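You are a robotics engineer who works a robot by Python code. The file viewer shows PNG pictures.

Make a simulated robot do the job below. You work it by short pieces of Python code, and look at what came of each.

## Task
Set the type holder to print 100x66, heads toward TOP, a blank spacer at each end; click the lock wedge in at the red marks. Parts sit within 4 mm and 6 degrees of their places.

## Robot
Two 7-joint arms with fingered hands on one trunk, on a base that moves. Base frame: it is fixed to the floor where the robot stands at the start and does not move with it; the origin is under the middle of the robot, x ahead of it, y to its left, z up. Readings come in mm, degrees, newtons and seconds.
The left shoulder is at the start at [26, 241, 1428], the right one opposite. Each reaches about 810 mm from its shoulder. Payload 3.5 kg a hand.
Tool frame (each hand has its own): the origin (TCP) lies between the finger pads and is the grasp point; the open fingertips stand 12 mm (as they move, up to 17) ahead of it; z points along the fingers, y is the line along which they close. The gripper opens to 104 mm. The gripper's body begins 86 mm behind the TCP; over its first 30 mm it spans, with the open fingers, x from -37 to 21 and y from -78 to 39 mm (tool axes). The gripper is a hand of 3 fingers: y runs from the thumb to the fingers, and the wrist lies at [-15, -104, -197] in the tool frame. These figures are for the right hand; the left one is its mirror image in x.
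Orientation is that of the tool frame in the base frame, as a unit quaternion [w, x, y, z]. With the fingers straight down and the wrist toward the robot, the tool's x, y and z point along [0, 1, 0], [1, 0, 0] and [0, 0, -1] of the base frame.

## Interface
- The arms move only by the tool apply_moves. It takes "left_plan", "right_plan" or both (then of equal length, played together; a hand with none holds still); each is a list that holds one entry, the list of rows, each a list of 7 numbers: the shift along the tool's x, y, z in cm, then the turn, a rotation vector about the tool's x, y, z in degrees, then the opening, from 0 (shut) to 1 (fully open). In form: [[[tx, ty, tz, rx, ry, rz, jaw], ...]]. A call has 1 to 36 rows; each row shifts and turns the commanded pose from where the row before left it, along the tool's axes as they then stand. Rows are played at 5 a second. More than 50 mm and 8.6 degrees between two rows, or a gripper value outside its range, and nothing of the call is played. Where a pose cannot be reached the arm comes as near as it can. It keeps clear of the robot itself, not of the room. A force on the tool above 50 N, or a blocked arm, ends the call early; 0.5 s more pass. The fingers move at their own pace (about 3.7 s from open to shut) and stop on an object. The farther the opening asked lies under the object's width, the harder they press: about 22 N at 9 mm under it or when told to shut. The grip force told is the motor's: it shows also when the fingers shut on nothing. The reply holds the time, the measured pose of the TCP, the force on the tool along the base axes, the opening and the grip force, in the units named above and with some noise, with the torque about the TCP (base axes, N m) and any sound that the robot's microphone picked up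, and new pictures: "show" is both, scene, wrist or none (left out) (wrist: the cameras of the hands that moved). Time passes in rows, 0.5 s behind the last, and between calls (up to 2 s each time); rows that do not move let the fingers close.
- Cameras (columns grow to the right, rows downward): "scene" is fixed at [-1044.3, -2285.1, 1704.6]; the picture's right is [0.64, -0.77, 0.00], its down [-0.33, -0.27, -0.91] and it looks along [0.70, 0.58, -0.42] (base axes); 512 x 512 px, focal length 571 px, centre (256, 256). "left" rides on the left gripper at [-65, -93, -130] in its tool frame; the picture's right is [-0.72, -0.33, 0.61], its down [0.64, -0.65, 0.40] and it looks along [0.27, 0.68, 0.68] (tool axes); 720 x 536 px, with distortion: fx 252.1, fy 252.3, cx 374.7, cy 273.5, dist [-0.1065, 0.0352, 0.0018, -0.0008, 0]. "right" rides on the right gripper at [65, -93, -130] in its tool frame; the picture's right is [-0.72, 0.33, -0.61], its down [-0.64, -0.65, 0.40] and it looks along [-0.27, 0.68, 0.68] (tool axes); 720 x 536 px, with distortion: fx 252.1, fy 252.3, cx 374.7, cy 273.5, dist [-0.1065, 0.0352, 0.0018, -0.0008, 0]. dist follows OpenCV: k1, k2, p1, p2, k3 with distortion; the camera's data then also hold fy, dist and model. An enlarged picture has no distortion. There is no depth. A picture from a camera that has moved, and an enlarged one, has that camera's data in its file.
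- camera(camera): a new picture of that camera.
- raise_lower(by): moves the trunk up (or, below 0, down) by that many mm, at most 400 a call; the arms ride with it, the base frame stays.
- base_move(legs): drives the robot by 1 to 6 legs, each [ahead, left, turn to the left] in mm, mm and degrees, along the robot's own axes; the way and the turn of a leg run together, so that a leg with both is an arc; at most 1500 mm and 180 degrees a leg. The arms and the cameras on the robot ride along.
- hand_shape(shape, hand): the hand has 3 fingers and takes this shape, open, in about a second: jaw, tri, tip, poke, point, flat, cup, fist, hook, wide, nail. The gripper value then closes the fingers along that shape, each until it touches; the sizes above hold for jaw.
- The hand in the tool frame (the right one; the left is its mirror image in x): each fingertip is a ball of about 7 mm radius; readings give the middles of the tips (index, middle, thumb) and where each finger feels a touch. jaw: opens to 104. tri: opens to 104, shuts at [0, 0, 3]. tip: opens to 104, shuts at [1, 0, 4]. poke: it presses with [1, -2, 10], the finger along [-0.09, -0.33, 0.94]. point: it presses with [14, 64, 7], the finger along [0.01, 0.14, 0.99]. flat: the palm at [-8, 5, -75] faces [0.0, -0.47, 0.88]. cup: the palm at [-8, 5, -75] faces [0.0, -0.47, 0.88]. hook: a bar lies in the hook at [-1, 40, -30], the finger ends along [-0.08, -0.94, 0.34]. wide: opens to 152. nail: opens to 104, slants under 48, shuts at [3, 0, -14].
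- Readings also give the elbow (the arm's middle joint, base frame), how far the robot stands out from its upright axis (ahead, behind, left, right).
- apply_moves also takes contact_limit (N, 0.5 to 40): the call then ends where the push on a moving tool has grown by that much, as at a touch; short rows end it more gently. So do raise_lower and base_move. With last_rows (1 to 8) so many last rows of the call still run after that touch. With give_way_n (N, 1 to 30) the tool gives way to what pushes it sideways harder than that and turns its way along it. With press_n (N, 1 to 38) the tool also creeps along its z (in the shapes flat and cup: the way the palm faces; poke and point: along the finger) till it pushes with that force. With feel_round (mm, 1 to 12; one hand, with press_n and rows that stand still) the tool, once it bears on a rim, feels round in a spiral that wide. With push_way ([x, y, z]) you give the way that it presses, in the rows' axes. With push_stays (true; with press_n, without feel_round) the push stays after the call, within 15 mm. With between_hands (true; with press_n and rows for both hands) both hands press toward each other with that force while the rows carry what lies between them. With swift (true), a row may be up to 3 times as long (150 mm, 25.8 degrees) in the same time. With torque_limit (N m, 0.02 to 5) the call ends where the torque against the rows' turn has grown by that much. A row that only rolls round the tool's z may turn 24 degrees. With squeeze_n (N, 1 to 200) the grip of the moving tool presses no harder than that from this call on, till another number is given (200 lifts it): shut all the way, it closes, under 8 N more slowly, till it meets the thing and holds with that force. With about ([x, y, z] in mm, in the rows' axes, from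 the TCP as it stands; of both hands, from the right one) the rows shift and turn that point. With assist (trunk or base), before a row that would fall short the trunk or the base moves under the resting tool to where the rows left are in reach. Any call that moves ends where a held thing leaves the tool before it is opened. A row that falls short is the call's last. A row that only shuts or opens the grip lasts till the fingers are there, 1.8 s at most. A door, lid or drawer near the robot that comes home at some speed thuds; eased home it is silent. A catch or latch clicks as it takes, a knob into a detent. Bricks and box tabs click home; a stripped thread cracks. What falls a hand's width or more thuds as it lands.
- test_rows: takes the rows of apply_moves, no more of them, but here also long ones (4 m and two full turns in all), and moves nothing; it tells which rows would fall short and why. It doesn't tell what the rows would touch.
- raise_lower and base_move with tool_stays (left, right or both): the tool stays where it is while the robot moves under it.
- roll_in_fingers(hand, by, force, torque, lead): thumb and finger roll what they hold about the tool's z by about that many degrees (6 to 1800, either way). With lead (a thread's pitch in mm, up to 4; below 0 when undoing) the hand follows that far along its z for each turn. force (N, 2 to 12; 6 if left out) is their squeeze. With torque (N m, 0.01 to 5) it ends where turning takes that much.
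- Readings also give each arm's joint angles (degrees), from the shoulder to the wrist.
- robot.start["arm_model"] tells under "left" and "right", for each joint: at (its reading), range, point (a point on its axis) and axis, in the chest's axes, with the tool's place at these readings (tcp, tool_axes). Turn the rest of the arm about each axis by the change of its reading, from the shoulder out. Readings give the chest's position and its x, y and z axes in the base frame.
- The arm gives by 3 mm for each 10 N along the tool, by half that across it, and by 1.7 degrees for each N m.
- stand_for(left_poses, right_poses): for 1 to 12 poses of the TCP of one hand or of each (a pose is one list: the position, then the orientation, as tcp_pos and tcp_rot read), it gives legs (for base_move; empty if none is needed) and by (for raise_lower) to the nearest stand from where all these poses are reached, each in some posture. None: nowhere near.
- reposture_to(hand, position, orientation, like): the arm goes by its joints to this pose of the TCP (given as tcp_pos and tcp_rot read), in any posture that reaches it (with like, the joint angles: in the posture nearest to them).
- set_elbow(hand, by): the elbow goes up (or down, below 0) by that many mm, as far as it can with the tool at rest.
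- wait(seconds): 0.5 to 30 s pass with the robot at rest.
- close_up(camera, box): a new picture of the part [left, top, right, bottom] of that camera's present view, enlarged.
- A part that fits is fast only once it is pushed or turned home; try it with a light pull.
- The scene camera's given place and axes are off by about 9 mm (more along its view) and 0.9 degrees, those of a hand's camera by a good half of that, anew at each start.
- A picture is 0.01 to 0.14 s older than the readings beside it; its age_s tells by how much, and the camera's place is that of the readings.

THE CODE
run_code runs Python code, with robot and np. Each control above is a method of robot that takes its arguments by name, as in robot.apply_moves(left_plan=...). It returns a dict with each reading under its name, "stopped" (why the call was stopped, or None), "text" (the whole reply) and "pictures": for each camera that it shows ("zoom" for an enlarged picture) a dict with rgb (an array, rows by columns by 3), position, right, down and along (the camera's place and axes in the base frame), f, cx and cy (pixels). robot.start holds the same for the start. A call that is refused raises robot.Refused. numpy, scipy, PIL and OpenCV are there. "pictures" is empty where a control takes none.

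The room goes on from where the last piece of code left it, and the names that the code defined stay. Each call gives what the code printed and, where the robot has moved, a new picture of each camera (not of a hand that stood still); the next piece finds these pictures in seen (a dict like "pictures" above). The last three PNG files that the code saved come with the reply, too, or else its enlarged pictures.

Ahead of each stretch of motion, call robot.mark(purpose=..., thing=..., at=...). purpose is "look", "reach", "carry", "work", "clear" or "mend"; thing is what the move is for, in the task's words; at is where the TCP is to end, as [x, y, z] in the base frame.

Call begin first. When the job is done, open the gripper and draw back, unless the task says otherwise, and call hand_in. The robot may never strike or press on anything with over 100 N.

Request:
begin()

```text
The code runs in /workdir/runs/start0.
clock: 0.0
left_tcp_pos: [404.0, 68.0, 1185.3]
left_tcp_rot: [-0.001, 0.707, 0.707, 0.0]
left_wrist_force: [0.0, -0.3, -0.4]
left_moment: [0.0, 0.02, -0.02]
left_opening: 103.9
left_gripper_force: 0.0
left_shape: jaw
left_fingertips: [[-6.5, 58.2, 2.9], [10.9, 58.5, 3.8], [-0.3, -59.0, 3.0]]
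left_joint angles: [23.3, -6.9, -30.6, 125.0, -14.6, -114.9, 22.3]
left_elbow: [162.8, 191.5, 1161.3]
right_tcp_pos: [477.4, -306.6, 1176.7]
right_tcp_rot: [0.001, 0.707, 0.707, 0.0]
right_wrist_force: [-0.5, 0.9, 0.6]
right_moment: [0.01, -0.04, -0.04]
right_opening: 103.6
right_gripper_force: 0.0
right_shape: jaw
right_fingertips: [[6.6, 57.7, 3.0], [-11.7, 59.3, 3.1], [0.1, -59.2, 2.3]]
right_joint angles: [29.8, 44.6, -18.3, 115.2, 37.9, -88.8, 30.1]
right_elbow: [157.2, -446.3, 1248.8]
trunk travel left (down, up): [-523.0, 231.0]
robot x, y, heading: [-1.8, -0.5, -0.3]
stands out: [553.0, 240.0, 299.0, 523.0]
chest position: [5.6, 0.7, 1428.6]
chest axes: [[0.9999, 0.0, -0.0172], [0.0, 1.0, 0.0], [0.0172, 0.0, 0.9999]]
at 0 s; pictures: scene, right, left
```

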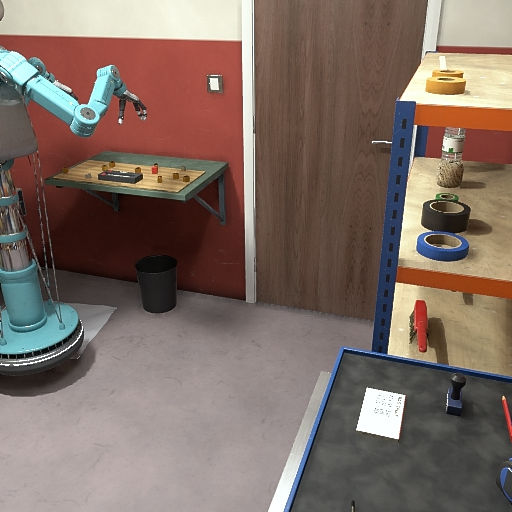

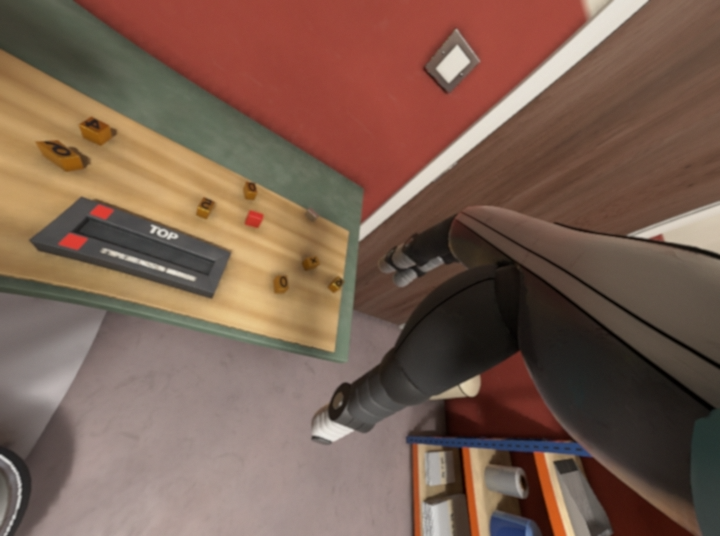

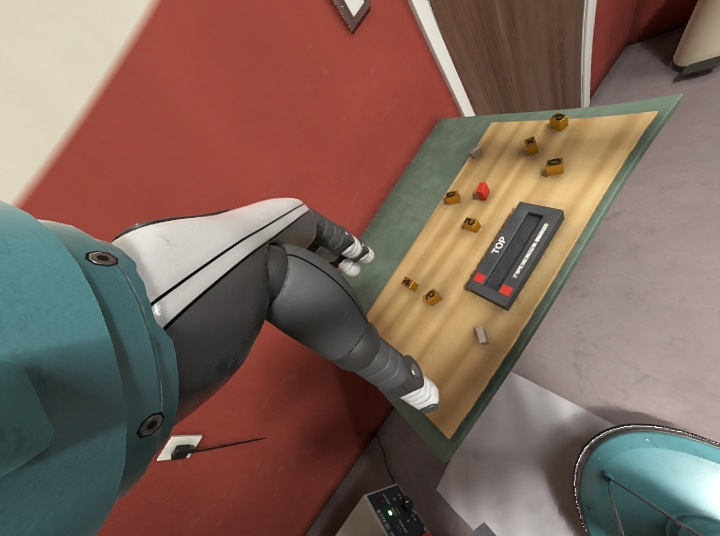

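```python
from PIL import Image
import cv2
def save(p,name):
    Image.fromarray(np.asarray(p['rgb']).astype(np.uint8)).save(name)
S=robot.start
print(S.keys())
for k,p in S['pictures'].items():
    print(k,{a:(b if a!='rgb' else b.shape) for a,b in p.items()})
print(S['arm_model'])
z1=robot.close_up(camera='scene',box=[40,130,240,230]); print(z1['text']); 
z2=robot.close_up(camera='left',box=[390,100,630,360])
z3=robot.close_up(camera='right',box=[20,100,360,330])
for z in (z1,z2,z3):
    p=z['pictures']['zoom'];print({a:(b if a!='rgb' else b.shape) for a,b in p.items()})
```

```text
dict_keys(['stopped', 'text', 'clock', 'left_tcp_pos', 'left_tcp_rot', 'left_wrist_force', 'left_moment', 'left_opening', 'left_gripper_force', 'left_shape', 'left_fingertips', 'left_joint angles', 'left_elbow', 'right_tcp_pos', 'right_tcp_rot', 'right_wrist_force', 'right_moment', 'right_opening', 'right_gripper_force', 'right_shape', 'right_fingertips', 'right_joint angles', 'right_elbow', 'trunk travel left (down, up)', 'robot x, y, heading', 'stands out', 'chest position', 'chest axes', 'pictures', 'arm_model'])
scene {'position': array([-1044.3, -2285.1,  1704.6]), 'right': array([ 0.6367, -0.7711,  0.    ]), 'down': array([-0.3267, -0.2698, -0.9058]), 'along': array([ 0.6984,  0.5768, -0.4237]), 'f': 571.0, 'cx': 256.0, 'cy': 256.0, 'age_s': 0.12, 'rgb': (512, 512, 3)}
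right {'position': array([ 383.5, -241.7, 1308.4]), 'right': array([ 0.3262, -0.719 ,  0.6137]), 'down': array([-0.6521, -0.6412, -0.4046]), 'along': array([ 0.6843, -0.2682, -0.678 ]), 'f': 252.1, 'cx': 374.7, 'cy': 273.5, 'fy': 252.3, 'dist': array([-0.1065,  0.0352,  0.0018, -0.0008,  0.    ]), 'model': 'radial', 'age_s': 0.125, 'rgb': (536, 720, 3)}
left {'position': array([ 310.8,    2.3, 1313. ]), 'right': array([-0.328 , -0.7194, -0.6122]), 'down': array([-0.6527,  0.6411, -0.4037]), 'along': array([ 0.6829,  0.2673, -0.6799]), 'f': 252.1, 'cx': 374.7, 'cy': 273.5, 'fy': 252.3, 'dist': array([-0.1065,  0.0352,  0.0018, -0.0008,  0.    ]), 'model': 'radial', 'age_s': 0.116, 'rgb': (536, 720, 3)}
{'left': {'at': [23.25, -6.9, -30.56, 125.04, -14.65, -114.86, 22.3], 'range': [[-66.0, 170.0], [-23.0, 147.0], [-147.0, 147.0], [2.0, 144.0], [-164.0, 164.0], [-115.0, 115.0], [-172.0, 172.0]], 'point': [[20.0, 173.5, 0.0], [20.0, 240.5, 0.0], [55.5, 229.7, -82.5], [160.2, 189.8, -263.7], [218.0, 148.0, -203.1], [294.3, 82.8, -42.6], [328.1, 82.8, -85.9]], 'axis': [[0.0, -1.0, 0.0], [0.9188, 0.0, 0.3948], [-0.3919, 0.1201, 0.9121], [-0.508, -0.8549, -0.1057], [-0.403, 0.3443, -0.848], [-0.299, -0.9252, -0.2336], [-0.6154, -0.0001, 0.7882]], 'slides': [False, False, False, False, False, False, False], 'tcp': [402.1, 67.7, -238.0], 'tool_axes': [[-0.0001, 1.0, 0.0], [0.9999, 0.0001, 0.0172], [0.0172, 0.0, -0.9999]]}, 'right': {'at': [29.75, 44.6, -18.32, 115.22, 37.93, -88.84, 30.06], 'range': [[-66.0, 170.0], [-23.0, 147.0], [-147.0, 147.0], [2.0, 144.0], [-164.0, 164.0], [-115.0, 115.0], [-172.0, 172.0]], 'point': [[20.0, -173.5, 0.0], [20.0, -240.5, 0.0], [52.0, -304.0, -55.9], [153.4, -445.8, -178.4], [235.9, -416.7, -145.1], [367.3, -321.7, -47.3], [401.1, -321.7, -90.7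]], 'axis': [[0.0, -1.0, 0.0], [-0.8682, 0.0, -0.4962], [0.3534, -0.7021, -0.6182], [-0.0579, -0.676, 0.7346], [0.6942, 0.5016, 0.5163], [0.3953, -0.8651, 0.3088], [0.6155, -0.0001, -0.7881]], 'slides': [False, False, False, False, False, False, False], 'tcp': [475.1, -306.7, -242.8], 'tool_axes': [[-0.0006, 1.0, -0.0006], [0.9999, 0.0006, 0.0173], [0.0173, -0.0006, -0.9999]]}}
2.56 times; it has an f, cx and cy of its own
{'position': array([-1044.3, -2285.1,  1704.6]), 'right': array([ 0.6367, -0.7711,  0.    ]), 'down': array([-0.3267, -0.2698, -0.9058]), 'along': array([ 0.6984,  0.5768, -0.4237]), 'f': 1461.7, 'cx': 553.0, 'cy': 450.6, 'age_s': 0.12, 'rgb': (512, 512, 3)}
{'position': array([ 310.8,    2.3, 1313. ]), 'right': array([-0.328 , -0.7194, -0.6122]), 'down': array([-0.6527,  0.6411, -0.4037]), 'along': array([ 0.6829,  0.2673, -0.6799]), 'f': 480.9, 'cx': 79.5, 'cy': 361.9, 'age_s': 0.116, 'rgb': (540, 720, 3)}
{'position': array([ 383.5, -241.7, 1308.4]), 'right': array([ 0.3262, -0.719 ,  0.6137]), 'down': array([-0.6521, -0.6412, -0.4046]), 'along': array([ 0.6843, -0.2682, -0.678 ]), 'f': 502.6, 'cx': 749.3, 'cy': 398.9, 'age_s': 0.125, 'rgb': (540, 720, 3)}
at 0 s; pictures: 002_zoom.png, 003_zoom.png, 004_zoom.png
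```

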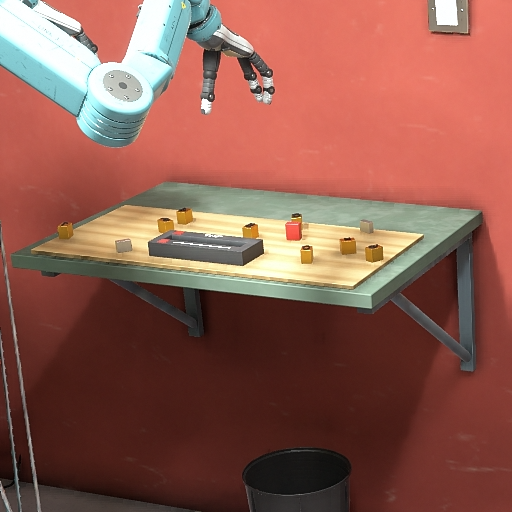

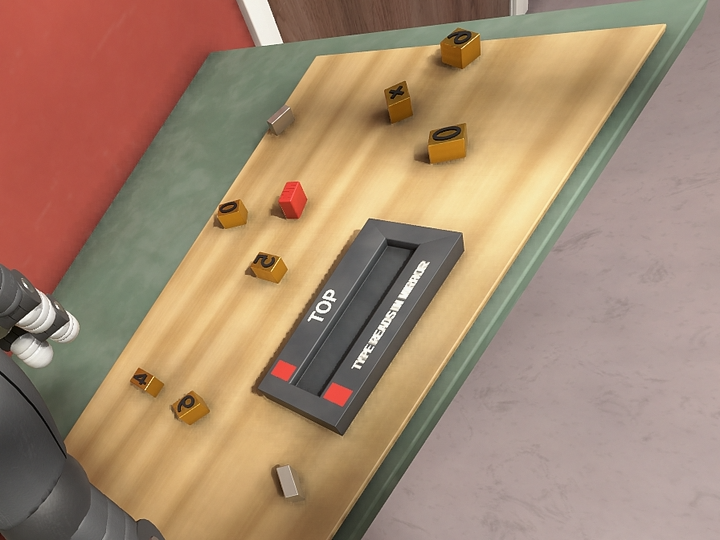

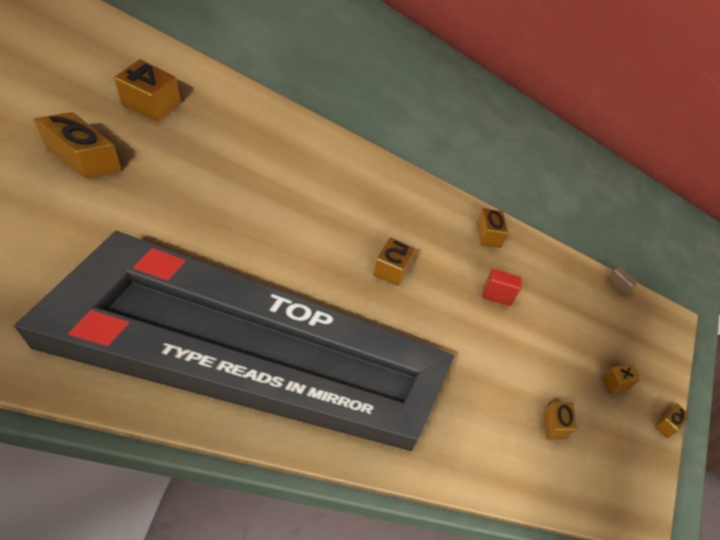

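```python
def ray(p,u,v):
    if 'dist' in p and p.get('dist') is not None:
        K=np.array([[p['f'],0,p['cx']],[0,p.get('fy',p['f']),p['cy']],[0,0,1]])
        x,y=cv2.undistortPointsIter(np.array([[[u,v]]],float),K,np.array(p['dist']),None,None,(cv2.TERM_CRITERIA_COUNT|cv2.TERM_CRITERIA_EPS,100,1e-9))[0,0]
    else:
        x=(u-p['cx'])/p['f'];y=(v-p['cy'])/p.get('fy',p['f'])
    d=np.array(p['along'])+x*np.array(p['right'])+y*np.array(p['down'])
    return np.array(p['position'],float),d/np.linalg.norm(d)
def atz(p,u,v,z):
    o,d=ray(p,u,v);return o+d*(z-o[2])/d[2]
def proj(p,P):
    P=np.asarray(P,float);Q=P-np.array(p['position'])
    Z=Q@np.array(p['along']);x=Q@np.array(p['right'])/Z;y=Q@np.array(p['down'])/Z
    if 'dist' in p and p.get('dist') is not None:
        k1,k2,p1,p2,k3=p['dist'];r2=x*x+y*y;c=1+k1*r2+k2*r2*r2+k3*r2**3
        x,y=x*c+2*p1*x*y+p2*(r2+2*x*x),y*c+p1*(r2+2*y*y)+2*p2*x*y
    u=p['cx']+p['f']*x;v=p['cy']+p.get('fy',p['f'])*y
    u=np.where(Z>0,u,-1e4)
    return np.stack([u,v],-1)
def tri(obs):
    A=np.zeros((3,3));b=np.zeros(3);R=[]
    for p,u,v in obs:
        o,d=ray(p,u,v);M=np.eye(3)-np.outer(d,d);A+=M;b+=M@o;R.append((o,M))
    X=np.linalg.solve(A,b)
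    return X.round(1),[round(float(np.linalg.norm(M@(X-o))),1) for o,M in R]
def ortho(p,z,x0,x1,y0,y1,s=2):
    # up=+x, left=+y
    xs=np.arange(x1,x0,-1/s);ys=np.arange(y1,y0,-1/s)
    X,Y=np.meshgrid(xs,ys,indexing='ij')
    uv=proj(p,np.stack([X,Y,np.full_like(X,z)],-1)).astype(np.float32)
    return cv2.remap(np.asarray(p['rgb']).astype(np.uint8),uv[...,0],uv[...,1],cv2.INTER_CUBIC)
def zoom(cam,box):
    return robot.close_up(camera=cam,box=[int(round(b)) for b in box])['pictures']['zoom']
ps,pl,pr=[z['pictures']['zoom'] for z in (z1,z2,z3)]
for n,o in {'holder far-left':[(pl,257,388),(pr,116,231)],'near-left':[(pl,337,430),(pr,16,326)],'near-right':[(pl,463,232),(pr,415,440)],'far-right':[(pl,369,219),(pr,453,352)],
 'red1':[(pl,284,370),(pr,159,264)],'red2':[(pl,337,394),(pr,99,327)],'board far right':[(pl,316,56),(pr,697,315),(ps,423,235)],
 'x':[(pl,396,91),(pr,627,372),(ps,348,239)],'0':[(pl,447,133),(pr,565,414),(ps,307,248)],'4':[(pl,141,379),(pr,142,74),(ps,184,210)],'6':[(pl,186,403),(pr,73,129),(ps,166,220)]}.items():
    print(n,tri(o),tri(o[:2]))
a=zoom('left',[450,190,580,320]);b=zoom('scene',[45,140,135,200]);c=zoom('scene',[120,140,210,200])
```

```text
holder far-left (array([535. ,  17.2, 911.4]), [3.3, 3.3]) (array([535. ,  17.2, 911.4]), [3.3, 3.3])
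near-left (array([466.3,  -8.8, 906.8]), [2.6, 2.6]) (array([466.3,  -8.8, 906.8]), [2.6, 2.6])
near-right (array([ 537.2, -183.4,  904. ]), [4.0, 4.0]) (array([ 537.2, -183.4,  904. ]), [4.0, 4.0])
far-right (array([ 607.7, -154.4,  904.8]), [1.4, 1.4]) (array([ 607.7, -154.4,  904.8]), [1.4, 1.4])
red1 (array([532.8, -10.2, 912.2]), [3.0, 3.0]) (array([532.8, -10.2, 912.2]), [3.0, 3.0])
red2 (array([487.2, -27.9, 910.7]), [3.8, 3.8]) (array([487.2, -27.9, 910.7]), [3.8, 3.8])
board far right (array([ 918.2, -312.3,  854.3]), [9.1, 19.0, 25.7]) (array([ 876.3, -297.2,  873.4]), [2.0, 2.0])
x (array([ 741.1, -284.8,  884.3]), [8.6, 19.8, 26.9]) (array([ 710.5, -271.1,  900.2]), [2.3, 2.3])
0 (array([ 654.1, -264.3,  885.6]), [8.7, 19.7, 27.4]) (array([ 629.5, -251.8,  899.6]), [2.2, 2.2])
4 (array([651.8, 104.7, 900.5]), [9.9, 20.8, 29.9]) (array([626.4, 103.5, 915.9]), [1.5, 1.5])
6 (array([588. ,  76.5, 902.1]), [9.3, 19.9, 28.6]) (array([567. ,  77.5, 916.7]), [2.0, 2.0])
at 0 s; pictures: 005_zoom.png, 006_zoom.png, 007_zoom.png
```

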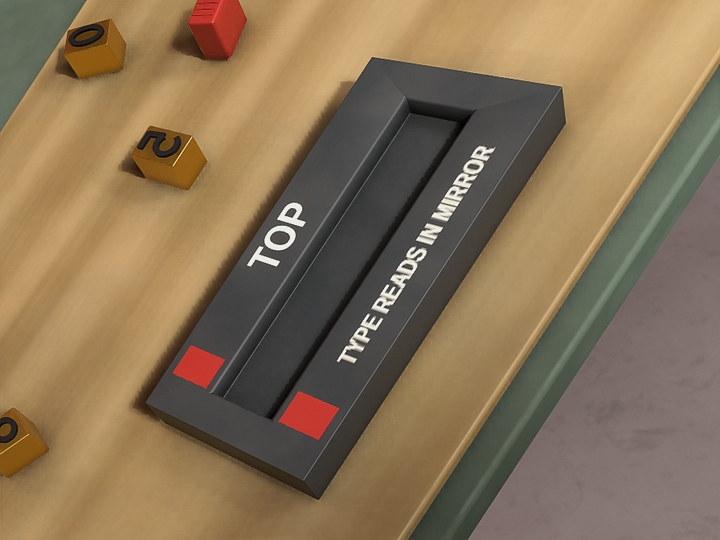

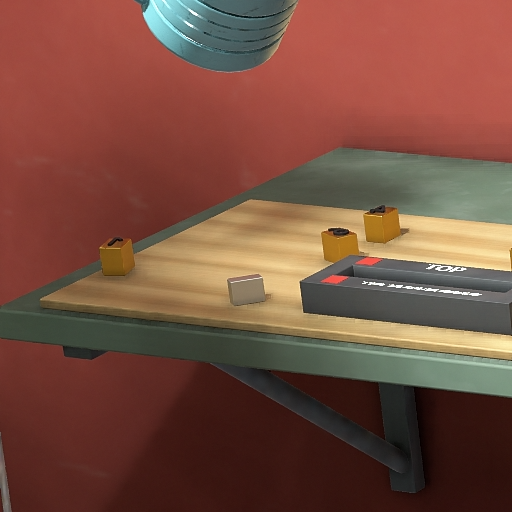

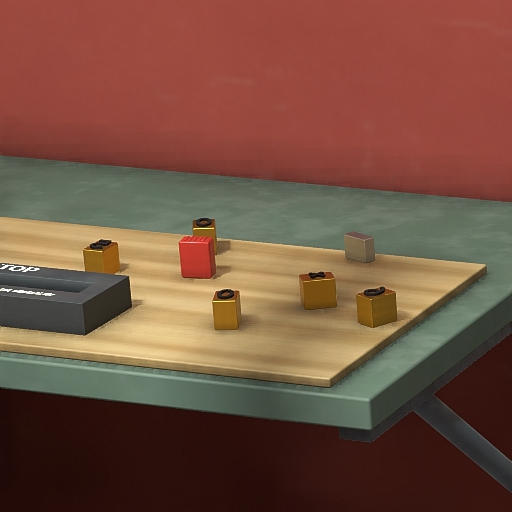

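```python
import pickle
def tiles(cam,box,w=120,h=90,ov=12):
    out=[]
    x0,y0,x1,y1=box
    nx=max(1,int(np.ceil((x1-x0-ov)/(w-ov))));ny=max(1,int(np.ceil((y1-y0-ov)/(h-ov))))
    for i in range(nx):
        for j in range(ny):
            a=min(max(x0+i*(w-ov),0),720-w);b=min(max(y0+j*(h-ov),0),536-h)
            out.append(zoom(cam,[a,b,a+w,b+h]))
    return out
def mosaic(ts,z,x0,x1,y0,y1,s=2):
    xs=np.arange(x1,x0,-1/s);ys=np.arange(y1,y0,-1/s)
    X,Y=np.meshgrid(xs,ys,indexing='ij');P=np.stack([X,Y,np.full_like(X,z)],-1)
    return mosP(ts,P)
def mosP(ts,P):
    out=np.zeros(P.shape,np.uint8);best=np.zeros(P.shape[:2])
    for p in ts:
        uv=proj(p,P).astype(np.float32);H,W=p['rgb'].shape[:2]
        m=np.minimum(np.minimum(uv[...,0],W-1-uv[...,0]),np.minimum(uv[...,1],H-1-uv[...,1]))
        sel=m>best
        if sel.any():
            im=cv2.remap(np.asarray(p['rgb']).astype(np.uint8),uv[...,0],uv[...,1],cv2.INTER_CUBIC)
            out[sel]=im[sel];best[sel]=m[sel]
    return out
TL0=tiles('left',[395,105,590,355]);TR0=tiles('right',[25,110,350,305])
print(len(TL0),len(TR0))
Image.fromarray(mosaic(TL0,908,400,860,-380,160,2.5)).save('a.png')
Image.fromarray(mosaic(TR0,908,400,860,-380,160,2.5)).save('b.png')
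print(robot.camera(camera='left')['text'])
```

```text
8 9
taken
at 0 s; pictures: a.png, b.png
```

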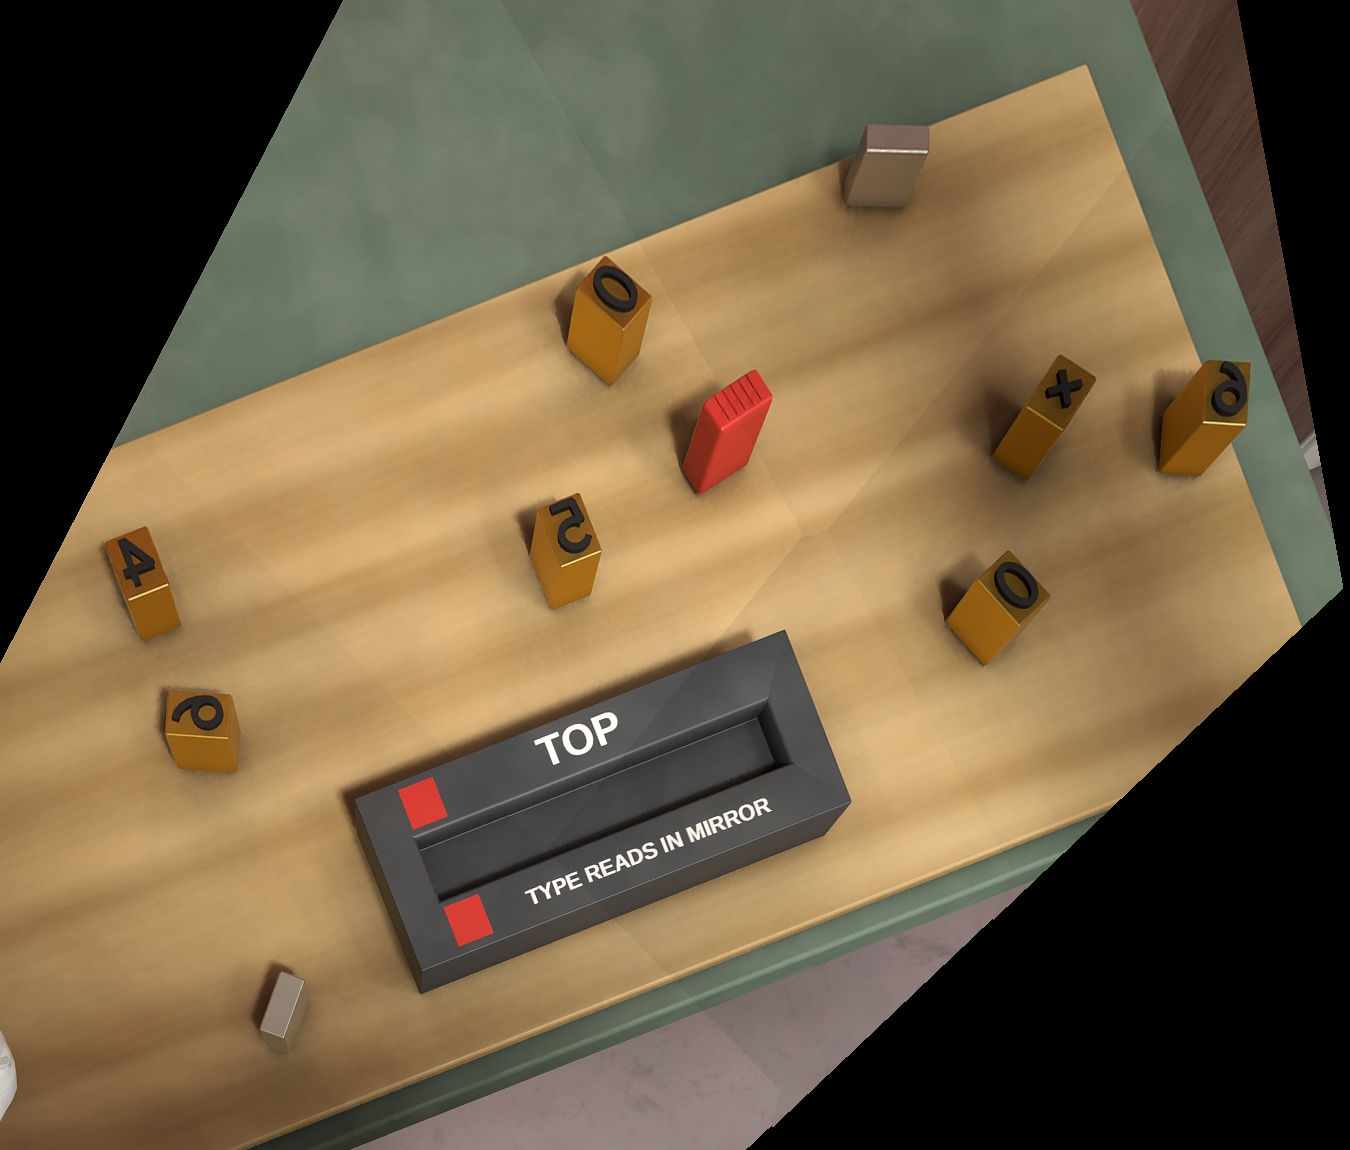

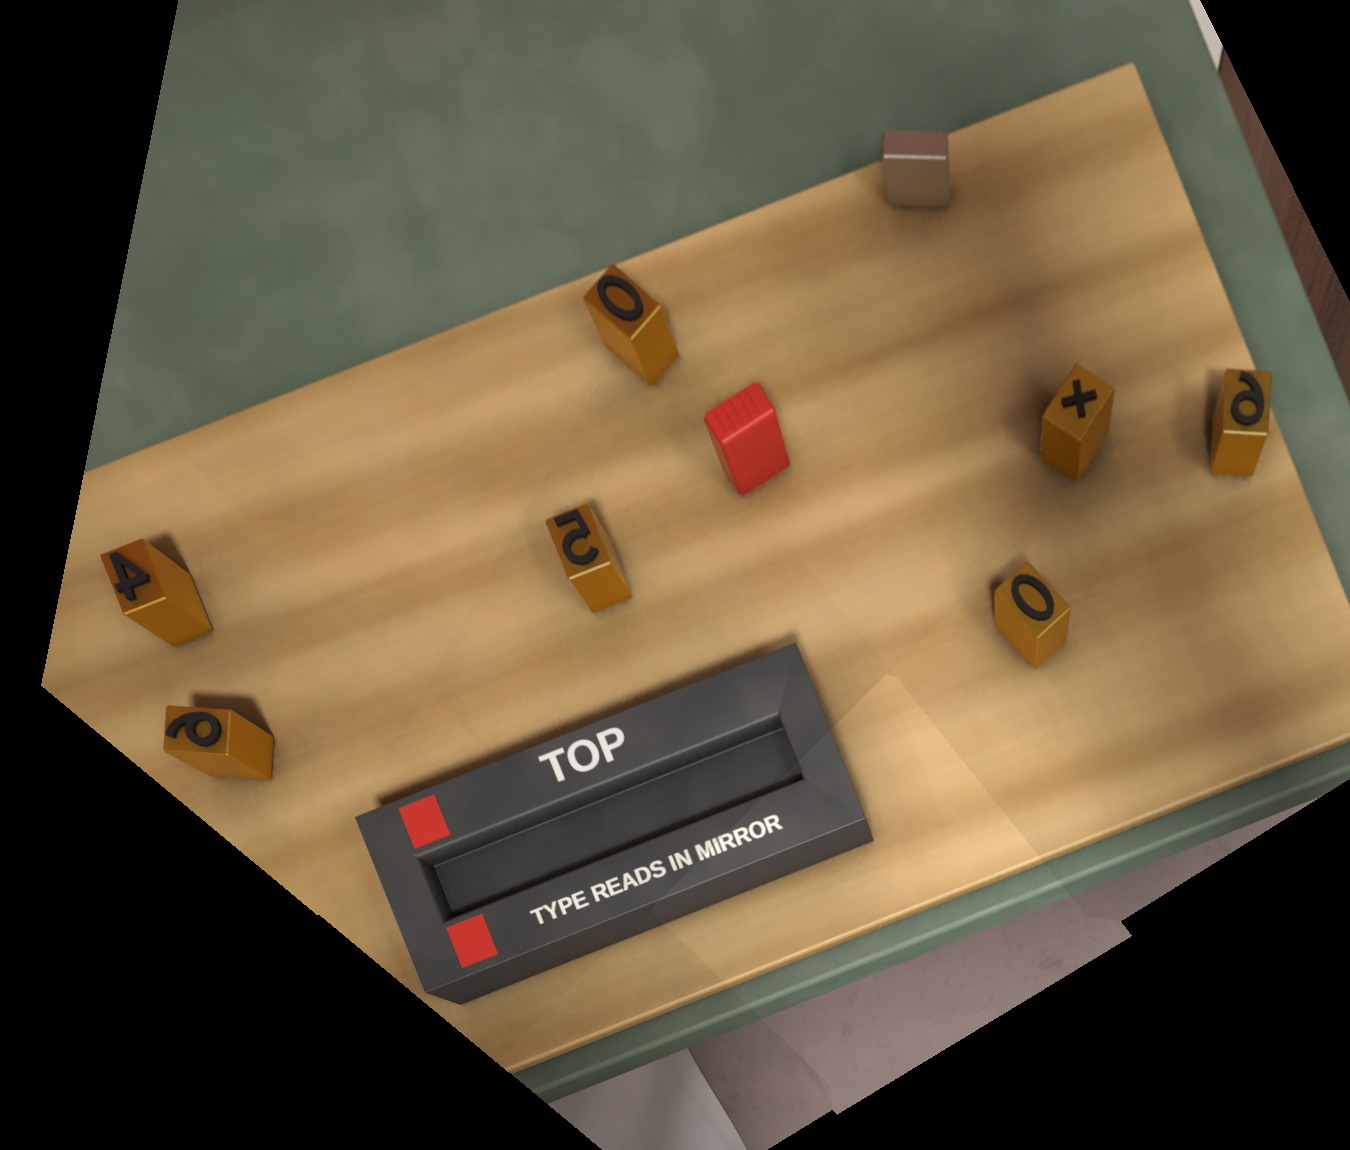

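```python
from scipy.spatial.transform import Rotation as Rot
np.set_printoptions(suppress=True,precision=3,linewidth=160)
def q2R(q): return Rot.from_quat([q[1],q[2],q[3],q[0]]).as_matrix()
def R2q(R):
    q=Rot.from_matrix(R).as_quat();return [float(q[3]),float(q[0]),float(q[1]),float(q[2])]
def camR(p):
    M=np.stack([p['right'],p['down'],p['along']],1);U,_,V=np.linalg.svd(M);return U@V
for i in range(3):
    r=robot.wait(seconds=0.5)
    for h in('left','right'):
        p=robot.camera(camera=h)['pictures'][h]
        R=q2R(r[h+'_tcp_rot']);t=np.array(r[h+'_tcp_pos'])
        print(h,t,r[h+'_tcp_rot'],p['position'],p['along'],R.T@(p['position']-t),(R.T@camR(p)).T.ravel())
print(r['text'])
print(robot.camera(camera='left').keys())
print([a for a in dir(robot) if not a.startswith('_')])
```

```text
left [ 404.    68.1 1185.3] [-0.001, 0.707, 0.707, 0.0] [ 310.8    2.3 1312.9] [ 0.683  0.268 -0.68 ] [ -65.62   -93.38  -127.561] [-0.72  -0.327  0.612  0.64  -0.652  0.405  0.267  0.684  0.679]
right [ 477.4 -306.6 1176.7] [0.001, 0.707, 0.707, 0.0] [ 383.5 -241.8 1308.4] [ 0.684 -0.268 -0.678] [  64.614  -93.714 -131.924] [-0.72   0.327 -0.612 -0.641 -0.653  0.404 -0.267  0.683  0.679]
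left [ 404.    68.  1185.3] [-0.001, 0.707, 0.707, 0.0] [ 310.8    2.3 1312.9] [ 0.683  0.267 -0.68 ] [ -65.52   -93.38  -127.561] [-0.72  -0.327  0.612  0.64  -0.652  0.405  0.266  0.684  0.679]
right [ 477.4 -306.6 1176.7] [0.001, 0.707, 0.707, 0.0] [ 383.5 -241.7 1308.4] [ 0.684 -0.268 -0.678] [  64.714  -93.714 -131.924] [-0.72   0.327 -0.612 -0.641 -0.653  0.404 -0.267  0.683  0.679]
left [ 404.    68.  1185.3] [-0.001, 0.707, 0.707, 0.0] [ 310.8    2.3 1313. ] [ 0.683  0.267 -0.68 ] [ -65.519  -93.381 -127.661] [-0.72  -0.327  0.612  0.64  -0.652  0.406  0.266  0.684  0.679]
right [ 477.4 -306.6 1176.7] [0.001, 0.707, 0.707, 0.0] [ 383.5 -241.7 1308.4] [ 0.684 -0.268 -0.678] [  64.714  -93.714 -131.924] [-0.72   0.327 -0.612 -0.641 -0.653  0.405 -0.267  0.683  0.679]
clock: 1.5
left_tcp_pos: [404.0, 68.0, 1185.3]
left_tcp_rot: [-0.001, 0.707, 0.707, 0.0]
left_wrist_force: [0.0, -0.2, 0.2]
left_mean force: [-0.01, 0.05, -0.16]
left_moment: [0.0, 0.02, -0.04]
left_opening: 103.9
left_gripper_force: 0.1
left_shape: jaw
left_fingertips: [[-6.5, 58.2, 2.9], [10.9, 58.5, 3.8], [-0.3, -59.0, 3.0]]
left_joint angles: [23.3, -6.9, -30.6, 125.0, -14.6, -114.9, 22.3]
left_elbow: [162.8, 191.5, 1161.3]
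right_tcp_pos: [477.4, -306.6, 1176.7]
right_tcp_rot: [0.001, 0.707, 0.707, 0.0]
right_wrist_force: [0.4, -0.1, 0.4]
right_mean force: [0.19, 0.15, -0.27]
right_moment: [-0.01, 0.03, -0.03]
right_opening: 103.6
right_gripper_force: 0.0
right_shape: jaw
right_fingertips: [[6.6, 57.7, 3.0], [-11.7, 59.3, 3.1], [0.1, -59.2, 2.3]]
right_joint angles: [29.8, 44.6, -18.3, 115.2, 37.9, -88.8, 30.1]
right_elbow: [157.2, -446.3, 1248.8]
trunk travel left (down, up): [-523.0, 231.0]
robot x, y, heading: [-1.8, -0.5, -0.3]
stands out: [553.0, 240.0, 299.0, 523.0]
chest position: [5.6, 0.7, 1428.6]
chest axes: [[0.9999, 0.0, -0.0172], [0.0, 1.0, 0.0], [0.0172, 0.0, 0.9999]]
dict_keys(['stopped', 'text', 'taken', 'pictures'])
['Refused', 'start']
at 2 s; pictures: scene
```

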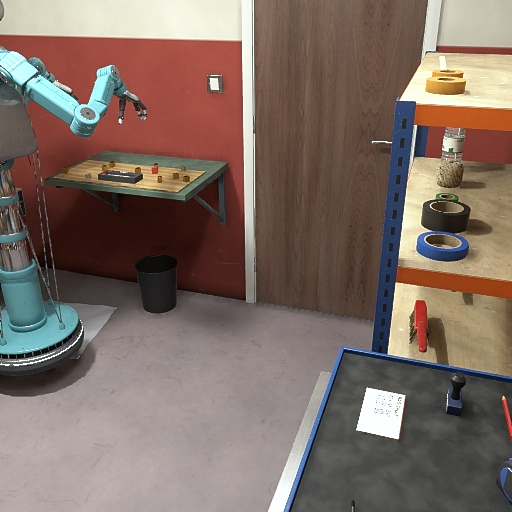

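```python
def frame(yaw):
    a=np.radians(yaw);v=np.array([np.cos(a),np.sin(a),0]);u=np.array([np.sin(a),-np.cos(a),0]);return u,v
def mosF(ts,c,yaw,w,h,s=6,grid=10):
    u,v=frame(yaw)
    us=np.arange(-w/2,w/2,1/s);vs=np.arange(h/2,-h/2,-1/s)
    V,U=np.meshgrid(vs,us,indexing='ij')
    P=np.asarray(c,float)+U[...,None]*u+V[...,None]*v
    im=mosP(ts,P)
    if grid:
        for k in range(-int(w/2//grid),int(w/2//grid)+1):
            x=int(round((k*grid+w/2)*s));cv2.line(im,(x,0),(x,8),(255,255,0),1);cv2.putText(im,str(k*grid),(x-10,22),0,0.4,(255,255,0),1)
        for k in range(-int(h/2//grid),int(h/2//grid)+1):
            y=int(round((h/2-k*grid)*s));cv2.line(im,(0,y),(8,y),(255,255,0),1);cv2.putText(im,str(k*grid),(10,y+4),0,0.4,(255,255,0),1)
    return im
def gam(im,g=0.7): return (255*(im/255.)**g).astype(np.uint8)
def m2w(px,py): return np.array([860-py/2.5,160-px/2.5,908])
cL=np.mean([m2w(*a) for a in [(355,800),(785,630),(851,800),(421,970)]],0)
cR=np.mean([m2w(*a) for a in [(355,817),(796,643),(865,817),(425,992)]],0)
print(cL,cR,np.degrees(np.arctan2(170,430)))
Image.fromarray(gam(np.vstack([mosF(TL0,cL,21.5,220,100),mosF(TR0,cR,21.5,220,100)]))).save('a.png')
a=zoom('scene',[92,160,152,195]);save(a,'b.png')
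b=zoom('scene',[50,155,95,190]);save(b,'c.png')
```

```text
[540.  -81.2 908. ] [533.1 -84.1 908. ] 21.5713071912546
at 2 s; pictures: a.png, b.png, c.png
```

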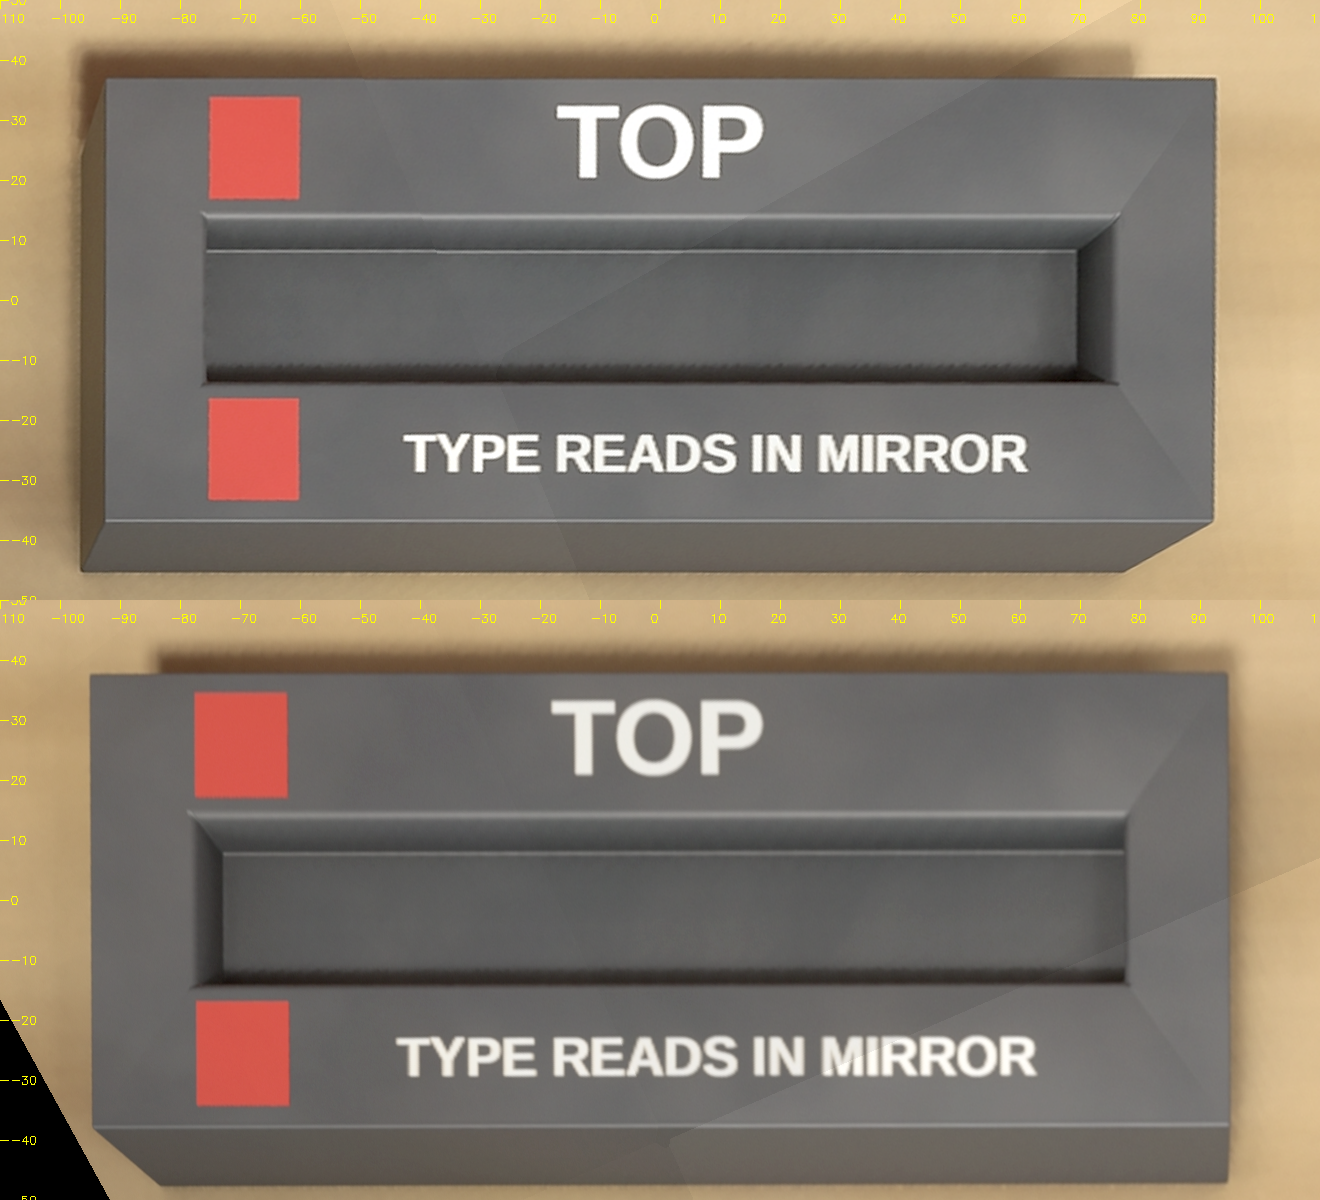

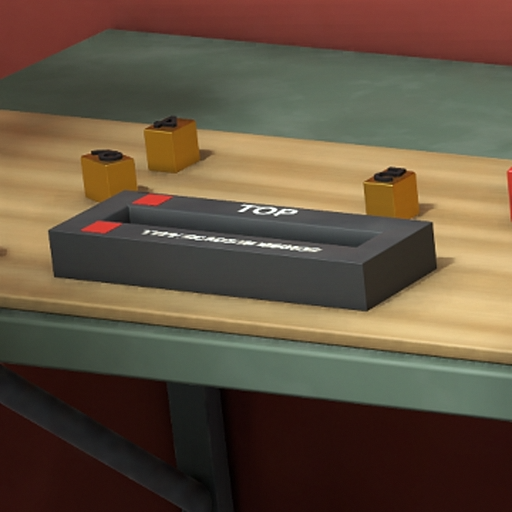

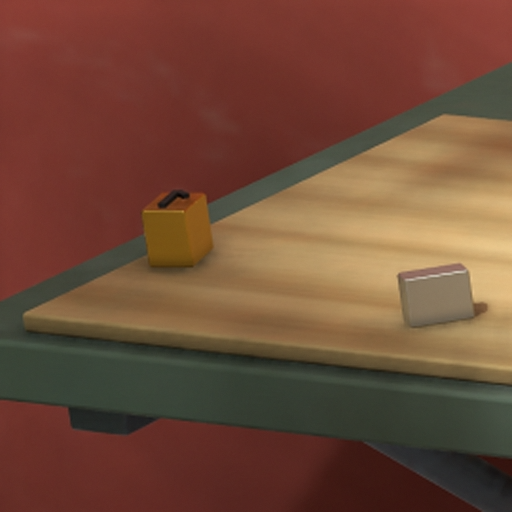

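```python
from scipy.optimize import least_squares
HC=np.array([537,-82,908.]);HY=21.5;U,V=frame(HY)
def uv(P): d=np.asarray(P,float)-HC;return np.array([d@U,d@V,P[2]]).round(1)
sc=S['pictures']['scene'];sl=S['pictures']['left'];sr=S['pictures']['right']
print('bin',uv(atz(sc,160,303,0)),'sheet',uv(atz(sc,116,307,0)),uv(atz(sl,511,372,0)),uv(atz(sl,436,483,0)),'box',uv(atz(sl,400,510,100)))
print('table',uv(atz(sl,683,94,878)),uv(atz(sl,441,120,878)),uv(atz(sl,443,461,878)),uv(atz(sr,347,358,878)),uv(atz(sr,363,188,878)))
# the 1, relative to the left spacer in the scene zoom
p1=atz(b,176,200,910);p2=atz(b,434,270,904);print('one',p1-p2,uv(np.array([456,46,904])+p1-p2))
print([ (atz(b,*c,910)-p1).round(1) for c in [(144,209),(190,210),(206,193),(160,192),(163,205),(178,193),(187,195)]])
AM=S['arm_model']
def fk(h,q):
    m=AM[h];R=np.eye(3);t=np.zeros(3);pts=[]
    for i in range(7):
        p=np.array(m['point'][i]);a=np.array(m['axis'][i]);a=a/np.linalg.norm(a)
        pts.append(R@p+t)
        Ri=Rot.from_rotvec(a*np.radians(q[i]-m['at'][i])).as_matrix()
        t=R@(p-Ri@p)+t;R=R@Ri
    return R@np.array(m['tcp'])+t,R@np.array(m['tool_axes']).T,np.array(pts)
def Rdown(yaw):
    a=np.radians(yaw);y=np.array([np.cos(a),np.sin(a),0]);z=np.array([0,0,-1.]);return np.stack([np.cross(y,z),y,z],1)
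for h in('left','right'):
    P=np.array(AM[h]['point']);print(np.linalg.norm(P[3]-P[1]),np.linalg.norm(P[5]-P[3]))
def W(u,v,z): return np.array([*(HC+u*U+v*V)[:2],z])
def pose(u,v,z,ry): return [*map(float,W(u,v,z)),*R2q(Rdown(HY+ry))]
LP=[pose(-290,0,905,0),pose(-137,88,905,66),pose(-149,-26,900,-41),pose(105,128,910,-77.5),pose(55,0,920,0),pose(-68,0,920,0),pose(-68,0,980,0)]
RP=[pose(214,209,900,68.5),pose(80,192,905,18),pose(237,89,905,-54.5),pose(300,65,905,-24.5),pose(189,22,905,20),pose(70,0,915,0),pose(-20,0,920,0),pose(-20,0,980,0)]
print(robot.stand_for(left_poses=LP,right_poses=RP))
```

```text
bin [  0.  375.9   0. ] sheet [-225.9  252.4    0. ] [-192.4  107.6    0. ] [-813.8  101.9    0. ] box [-980.8  133.8  100. ]
table [342.9 -78.  878. ] [344.2 419.6 878. ] [-345.6  -76.6  878. ] [352.5 -80.  878. ] [350.4 424.7 878. ]
one [-20.342 155.379   6.   ] [-300.8    9.6  910. ]
[array([-16.6,  -1.3,   0. ]), array([ -4.9, -17.8,   0. ]), array([14.5, -0.7,  0. ]), array([ 2.7, 16. ,  0. ]), array([-8. , -2.3,  0. ]), array([6.7, 8.6, 0. ]), array([7.4, 3. , 0. ])]
302.9260965978336 279.85178219907766
302.93598333641387 279.89503389663776
{'stopped': None, 'text': 'legs: [[150.0, -375.0, 0.0], [0.0, 0.0, 30.0]]\nby: -500.0', 'legs': [[150.0, -375.0, 0.0], [0.0, 0.0, 30.0]], 'by': -500.0, 'pictures': {}}
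at 2 s; pictures: scene
```

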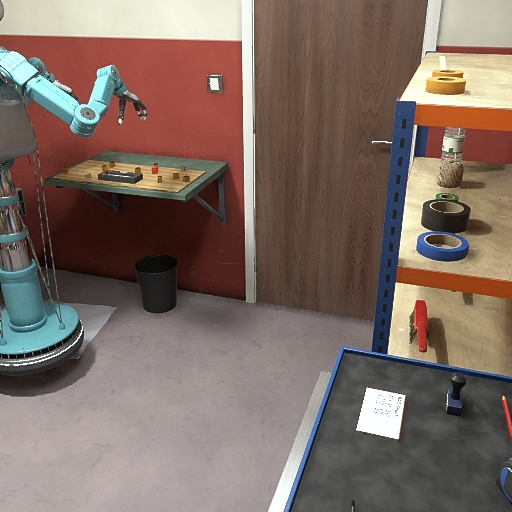

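```python
def ik(h,Pc,Rc,q0=None,tries=4,w=0.02):
    rg=np.array(AM[h]['range']);best=None;rng=np.random.default_rng(0)
    pref=np.array([30,30,-15,90,0,-60,0.])
    for k in range(tries):
        s=np.array(q0 if q0 is not None else AM['right']['at'],float)+(rng.normal(0,25,7) if k else 0)
        s=np.clip(s,rg[:,0]+2,rg[:,1]-2)
        def f(q):
            p,R,_=fk(h,q);m=np.minimum(q-rg[:,0],rg[:,1]-q)
            return np.r_[p-Pc,Rot.from_matrix(Rc.T@R).as_rotvec()*200,w*np.maximum(0,30-m),0.002*(q-pref)]
        o=least_squares(f,s,bounds=(rg[:,0],rg[:,1]),max_nfev=40)
        if best is None or o.cost<best.cost:best=o
        if o.cost<0.3:break
    q=best.x;return q,np.linalg.norm(best.fun[:6]),np.minimum(q-rg[:,0],rg[:,1]-q).min(),fk(h,q)[2]
TL=[('1',-300,10,905,18),('6L',-137,88,905,66),('sL',-149,-26,900,-41),('w',105,128,910,-77.5),('h',55,0,920,0),('h',-68,0,920,0),('hup',-68,0,980,0)]
TR=[('sR',214,209,900,68.5),('0A',80,192,905,18),('x',237,89,905,-54.5),('6R',300,65,905,-24.5),('0B',189,22,905,20),('h',70,0,915,0),('h',-20,0,920,0),('hup',70,0,980,0)]
def evalstand(u0,v0,hd,cz):
    print('stand',u0,v0,hd,cz)
    Rz=Rot.from_euler('z',HY+hd,degrees=True).as_matrix();C=W(u0,v0,cz)
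    for h,T in(('left',TL),('right',TR)):
        for n,u,v,z,ry in T:
            q,e,m,pts=ik(h,Rz.T@(W(u,v,z)-C),Rz.T@Rdown(HY+ry),tries=2)
            print(' ',h[0],n,q.round(0),round(e,1),round(m),'elbow',uv(Rz@pts[3]+C))
evalstand(30,-340,0,1260)
evalstand(30,-310,0,1300)
```

```text
stand 30 -340 0 1260
  l 1 [ -3.  61. -21. 133.  19. -78.  67.] 0.0 11 elbow [-468.9 -302.4 1102.8]
  l 6L [  17.  -14.  -19.  100.  -48. -110.   67.] 0.0 5 elbow [-130.2 -210.6  989.2]
  l sL [  1.  47. -26. 134.  38. -69.   8.] 0.0 10 elbow [-420.8 -291.5 1043.8]
  l w [ 54.   4. -60.  69.  63. -64. -28.] 0.0 27 elbow [-207.3  -67.5 1092.6]
  l h [  65.   10.  -98.  115.   27. -100.  104.] 0.0 15 elbow [-233.7  -47.1 1130.5]
  l h [  20.   24.  -52.  132.    0. -103.   56.] 0.0 12 elbow [-314.3 -208.1  998.3]
  l hup [  54.   34.  -75.  138.   26. -107.   84.] 0.0 6 elbow [-354.3 -100.8 1108.2]
  r sR [ 51.  25. -40.  59.  74. -71. -55.] 0.0 44 elbow [ 379.5  -88.  1098.6]
  r 0A [ 40.  10. -44.  84.  19. -73.  26.] 0.0 33 elbow [ 304.5 -110.6 1043.8]
  r x [  15.   -2.  -20.  108.  -34. -108.   59.] 0.0 7 elbow [ 251.4 -216.5  975.9]
  r 6R [ 19.  45. -38. 124.  13. -93.  70.] 0.0 20 elbow [ 470.1 -225.9 1052.5]
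  r 0B [ 10.  36. -33. 130.  20. -81.  29.] 0.0 14 elbow [ 433.  -252.  1013.5]
  r h [  25.   16.  -61.  125.   -3. -105.   61.] 0.0 10 elbow [ 328.3 -181.1  997.1]
  r h [  59.    6.  -93.  111.   23. -103.   98.] 0.0 12 elbow [ 271.   -59.8 1104.8]
  r hup [  63.   22.  -84.  130.   29. -109.   94.] 0.0 6 elbow [ 357.2  -61.2 1128.6]
stand 30 -310 0 1300
  l 1 [ -5.  68. -34. 132.  10. -70.  80.] 0.0 12 elbow [-483.2 -276.8 1168.8]
  l 6L [  10.  -10.  -22.  102.  -45. -108.   73.] 0.0 7 elbow [-146.2 -214.8 1013.7]
  l sL [ -8.  48. -28. 134.  31. -60.   8.] 0.0 10 elbow [-425.8 -293.5 1086.9]
  l w [ 46.   5. -59.  73.  57. -63. -28.] 0.0 28 elbow [-211.9  -62.7 1099.7]
  l h [  12.    1.  -60.  115.  -22. -100.   54.] 0.0 15 elbow [-192.3 -215.1 1007. ]
  l h [  2.  19. -45. 132. -13. -94.  46.] 0.0 12 elbow [-288.4 -260.7 1008.7]
  l hup [  33.   31.  -67.  139.    8. -109.   73.] 0.0 5 elbow [-343.1 -132.7 1077.6]
  r sR [ 44.  28. -41.  66.  74. -67. -54.] 0.0 48 elbow [ 393.4  -83.8 1115.2]
  r 0A [ 34.  12. -46.  88.  15. -70.  29.] 0.0 35 elbow [ 313.5 -107.1 1062.3]
  r x [   7.    1.  -22.  110.  -34. -104.   64.] 0.0 11 elbow [ 262.7 -225.3 1004.1]
  r 6R [  7.  43. -34. 124.   5. -88.  69.] 0.0 20 elbow [ 462.7 -237.3 1071.8]
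  r 0B [  3.  38. -36. 130.  14. -73.  32.] 0.0 14 elbow [ 443.5 -255.7 1053.7]
  r h [  0.   6. -48. 124. -23. -94.  42.] 0.0 20 elbow [ 281.  -268.4  998. ]
  r h [  19.    0.  -67.  110.  -17. -102.   62.] 0.0 13 elbow [ 244.5 -183.1 1017.7]
  r hup [  43.   21.  -78.  132.   11. -112.   83.] 0.0 3 elbow [ 350.5  -86.2 1090.6]
at 2 s; pictures: none, as the robot has not moved
```

```python
evalstand(20,-340,0,1350)
evalstand(20,-310,0,1390)
```

```text
stand 20 -340 0 1350
  l 1 [ -5.  53. -31. 120.   6. -67.  69.] 0.0 24 elbow [-451.3 -310.8 1154. ]
  l 6L [  16.   -6.  -27.   86.  -36. -103.   86.] 0.0 12 elbow [-177.6 -214.  1069.5]
  l sL [ -2.  43. -35. 120.  30. -54.   5.] 0.0 24 elbow [-415.1 -302.7 1118.5]
  l w [ 52.  -1. -70.  51.  72. -49. -39.] 0.0 22 elbow [-189.   -75.3 1174.2]
  l h [ 20.   4. -66. 102. -14. -91.  65.] 0.0 24 elbow [-215.6 -207.8 1068.7]
  l h [ 10.  22. -53. 119.  -9. -85.  56.] 0.0 25 elbow [-314.  -255.2 1069.2]
  l hup [ 12.  20. -49. 128.  -7. -97.  51.] 0.0 16 elbow [-303.3 -239.8 1069.9]
  r sR [ 51.  19. -47.  38.  83. -61. -73.] 0.0 36 elbow [ 340.3  -81.  1181.8]
  r 0A [ 34.   9. -44.  72.  15. -58.  23.] 0.0 32 elbow [ 285.9 -132.5 1113.4]
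  r x [ 13.   9. -29.  97. -23. -98.  78.] 0.0 17 elbow [ 294.  -226.9 1063.7]
  r 6R [  6.  35. -30. 111.   1. -78.  63.] 0.0 33 elbow [ 423.3 -270.7 1099.3]
  r 0B [  2.  35. -35. 117.  14. -63.  26.] 0.0 27 elbow [ 418.8 -285.2 1094. ]
  r h [ 13.  17. -57. 114. -12. -87.  59.] 0.0 28 elbow [ 324.9 -240.6 1064.8]
  r h [ 22.   4. -68. 101. -12. -92.  68.] 0.0 23 elbow [ 255.5 -196.9 1073.2]
  r hup [ 17.  16. -56. 123.  -8. -99.  56.] 0.0 16 elbow [ 318.2 -217.  1071. ]
stand 20 -310 0 1390
  l 1 [-10.  52. -34. 117.  -2. -61.  75.] 0.0 27 elbow [-449.6 -299.3 1192.1]
  l 6L [ 11.  -3. -31.  86. -34. -99.  92.] 0.0 16 elbow [-190.  -209.2 1099.6]
  l sL [ -6.  44. -38. 117.  24. -46.   7.] 0.0 27 elbow [-416.2 -293.5 1158.8]
  l w [ 47.   0. -71.  53.  67. -45. -38.] 0.0 23 elbow [-193.7  -64.5 1189.5]
  l h [ 15.   5. -69.  99. -19. -86.  69.] 0.0 28 elbow [-221.9 -201.9 1100.2]
  l h [  4.  23. -55. 116. -15. -79.  60.] 0.0 28 elbow [-318.8 -254.9 1105.6]
  l hup [  6.  23. -53. 126. -12. -90.  55.] 0.0 18 elbow [-315.4 -243.4 1106.1]
  r sR [ 44.  21. -45.  43.  81. -57. -73.] 0.0 41 elbow [ 348.9  -75.4 1195.3]
  r 0A [ 30.  10. -47.  73.  12. -54.  27.] 0.0 33 elbow [ 293.8 -124.1 1138.7]
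  r x [  7.   9. -29.  96. -26. -92.  81.] 0.0 23 elbow [ 293.9 -229.9 1095. ]
  r 6R [  2.  39. -36. 109.  -3. -72.  71.] 0.0 35 elbow [ 435.5 -258.2 1144.8]
  r 0B [ -2.  37. -39. 115.   8. -55.  31.] 0.0 29 elbow [ 426.3 -275.9 1136.9]
  r h [  6.  18. -59. 111. -18. -81.  62.] 0.0 33 elbow [ 327.9 -242.9 1098.4]
  r h [ 15.   4. -69.  98. -19. -86.  69.] 0.0 27 elbow [ 256.  -204.1 1099.5]
  r hup [  4.  13. -52. 122. -18. -91.  51.] 0.0 22 elbow [ 307.4 -252.1 1093.1]
at 2 s; pictures: none, as the robot has not moved
```

```python
VIEWS=[dict(h='left',ts=TL0,r={k:v for k,v in S.items() if k not in('pictures',)}),dict(h='right',ts=TR0,r={k:v for k,v in S.items() if k not in('pictures',)})]
Rz=Rot.from_euler('z',21.5,degrees=True).as_matrix()
robot.mark(purpose='reach',thing='type holder and types',at=[float(a) for a in Rz@np.array([477,-307,1097])+[242,-220,0]])
r=robot.base_move(legs=[[198,-263,21.5]])
print(r['text'])
```

```text
clock: 4.3
left_tcp_pos: [597.3, -7.9, 1184.1]
left_tcp_rot: [0.001, 0.563, 0.826, -0.001]
left_wrist_force: [-1.1, 0.0, 0.5]
left_moment: [-0.01, 0.03, 0.02]
left_opening: 103.9
left_gripper_force: 0.1
left_shape: jaw
left_fingertips: [[-6.5, 58.2, 2.9], [10.9, 58.5, 3.8], [-0.3, -59.0, 3.0]]
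left_joint angles: [23.2, -6.9, -30.6, 125.0, -14.6, -114.9, 22.3]
left_elbow: [326.7, 17.3, 1163.3]
right_tcp_pos: [802.4, -330.5, 1178.6]
right_tcp_rot: [-0.001, 0.563, 0.826, -0.001]
right_wrist_force: [-0.1, 0.3, -0.1]
right_moment: [-0.01, -0.01, -0.02]
right_opening: 103.7
right_gripper_force: 0.0
right_shape: jaw
right_fingertips: [[6.6, 57.7, 3.0], [-11.7, 59.3, 3.1], [0.1, -59.2, 2.3]]
right_joint angles: [29.7, 44.6, -18.3, 115.2, 37.9, -88.8, 30.1]
right_elbow: [557.6, -577.8, 1250.6]
trunk travel left (down, up): [-523.0, 231.0]
robot x, y, heading: [247.8, -220.1, 21.3]
stands out: [553.0, 240.0, 300.0, 522.0]
chest position: [251.9, -218.2, 1428.7]
chest axes: [[0.9305, 0.3658, -0.0169], [-0.3659, 0.9307, -0.0003], [0.0156, 0.0065, 0.9999]]
at 4 s; pictures: scene, right, left
```

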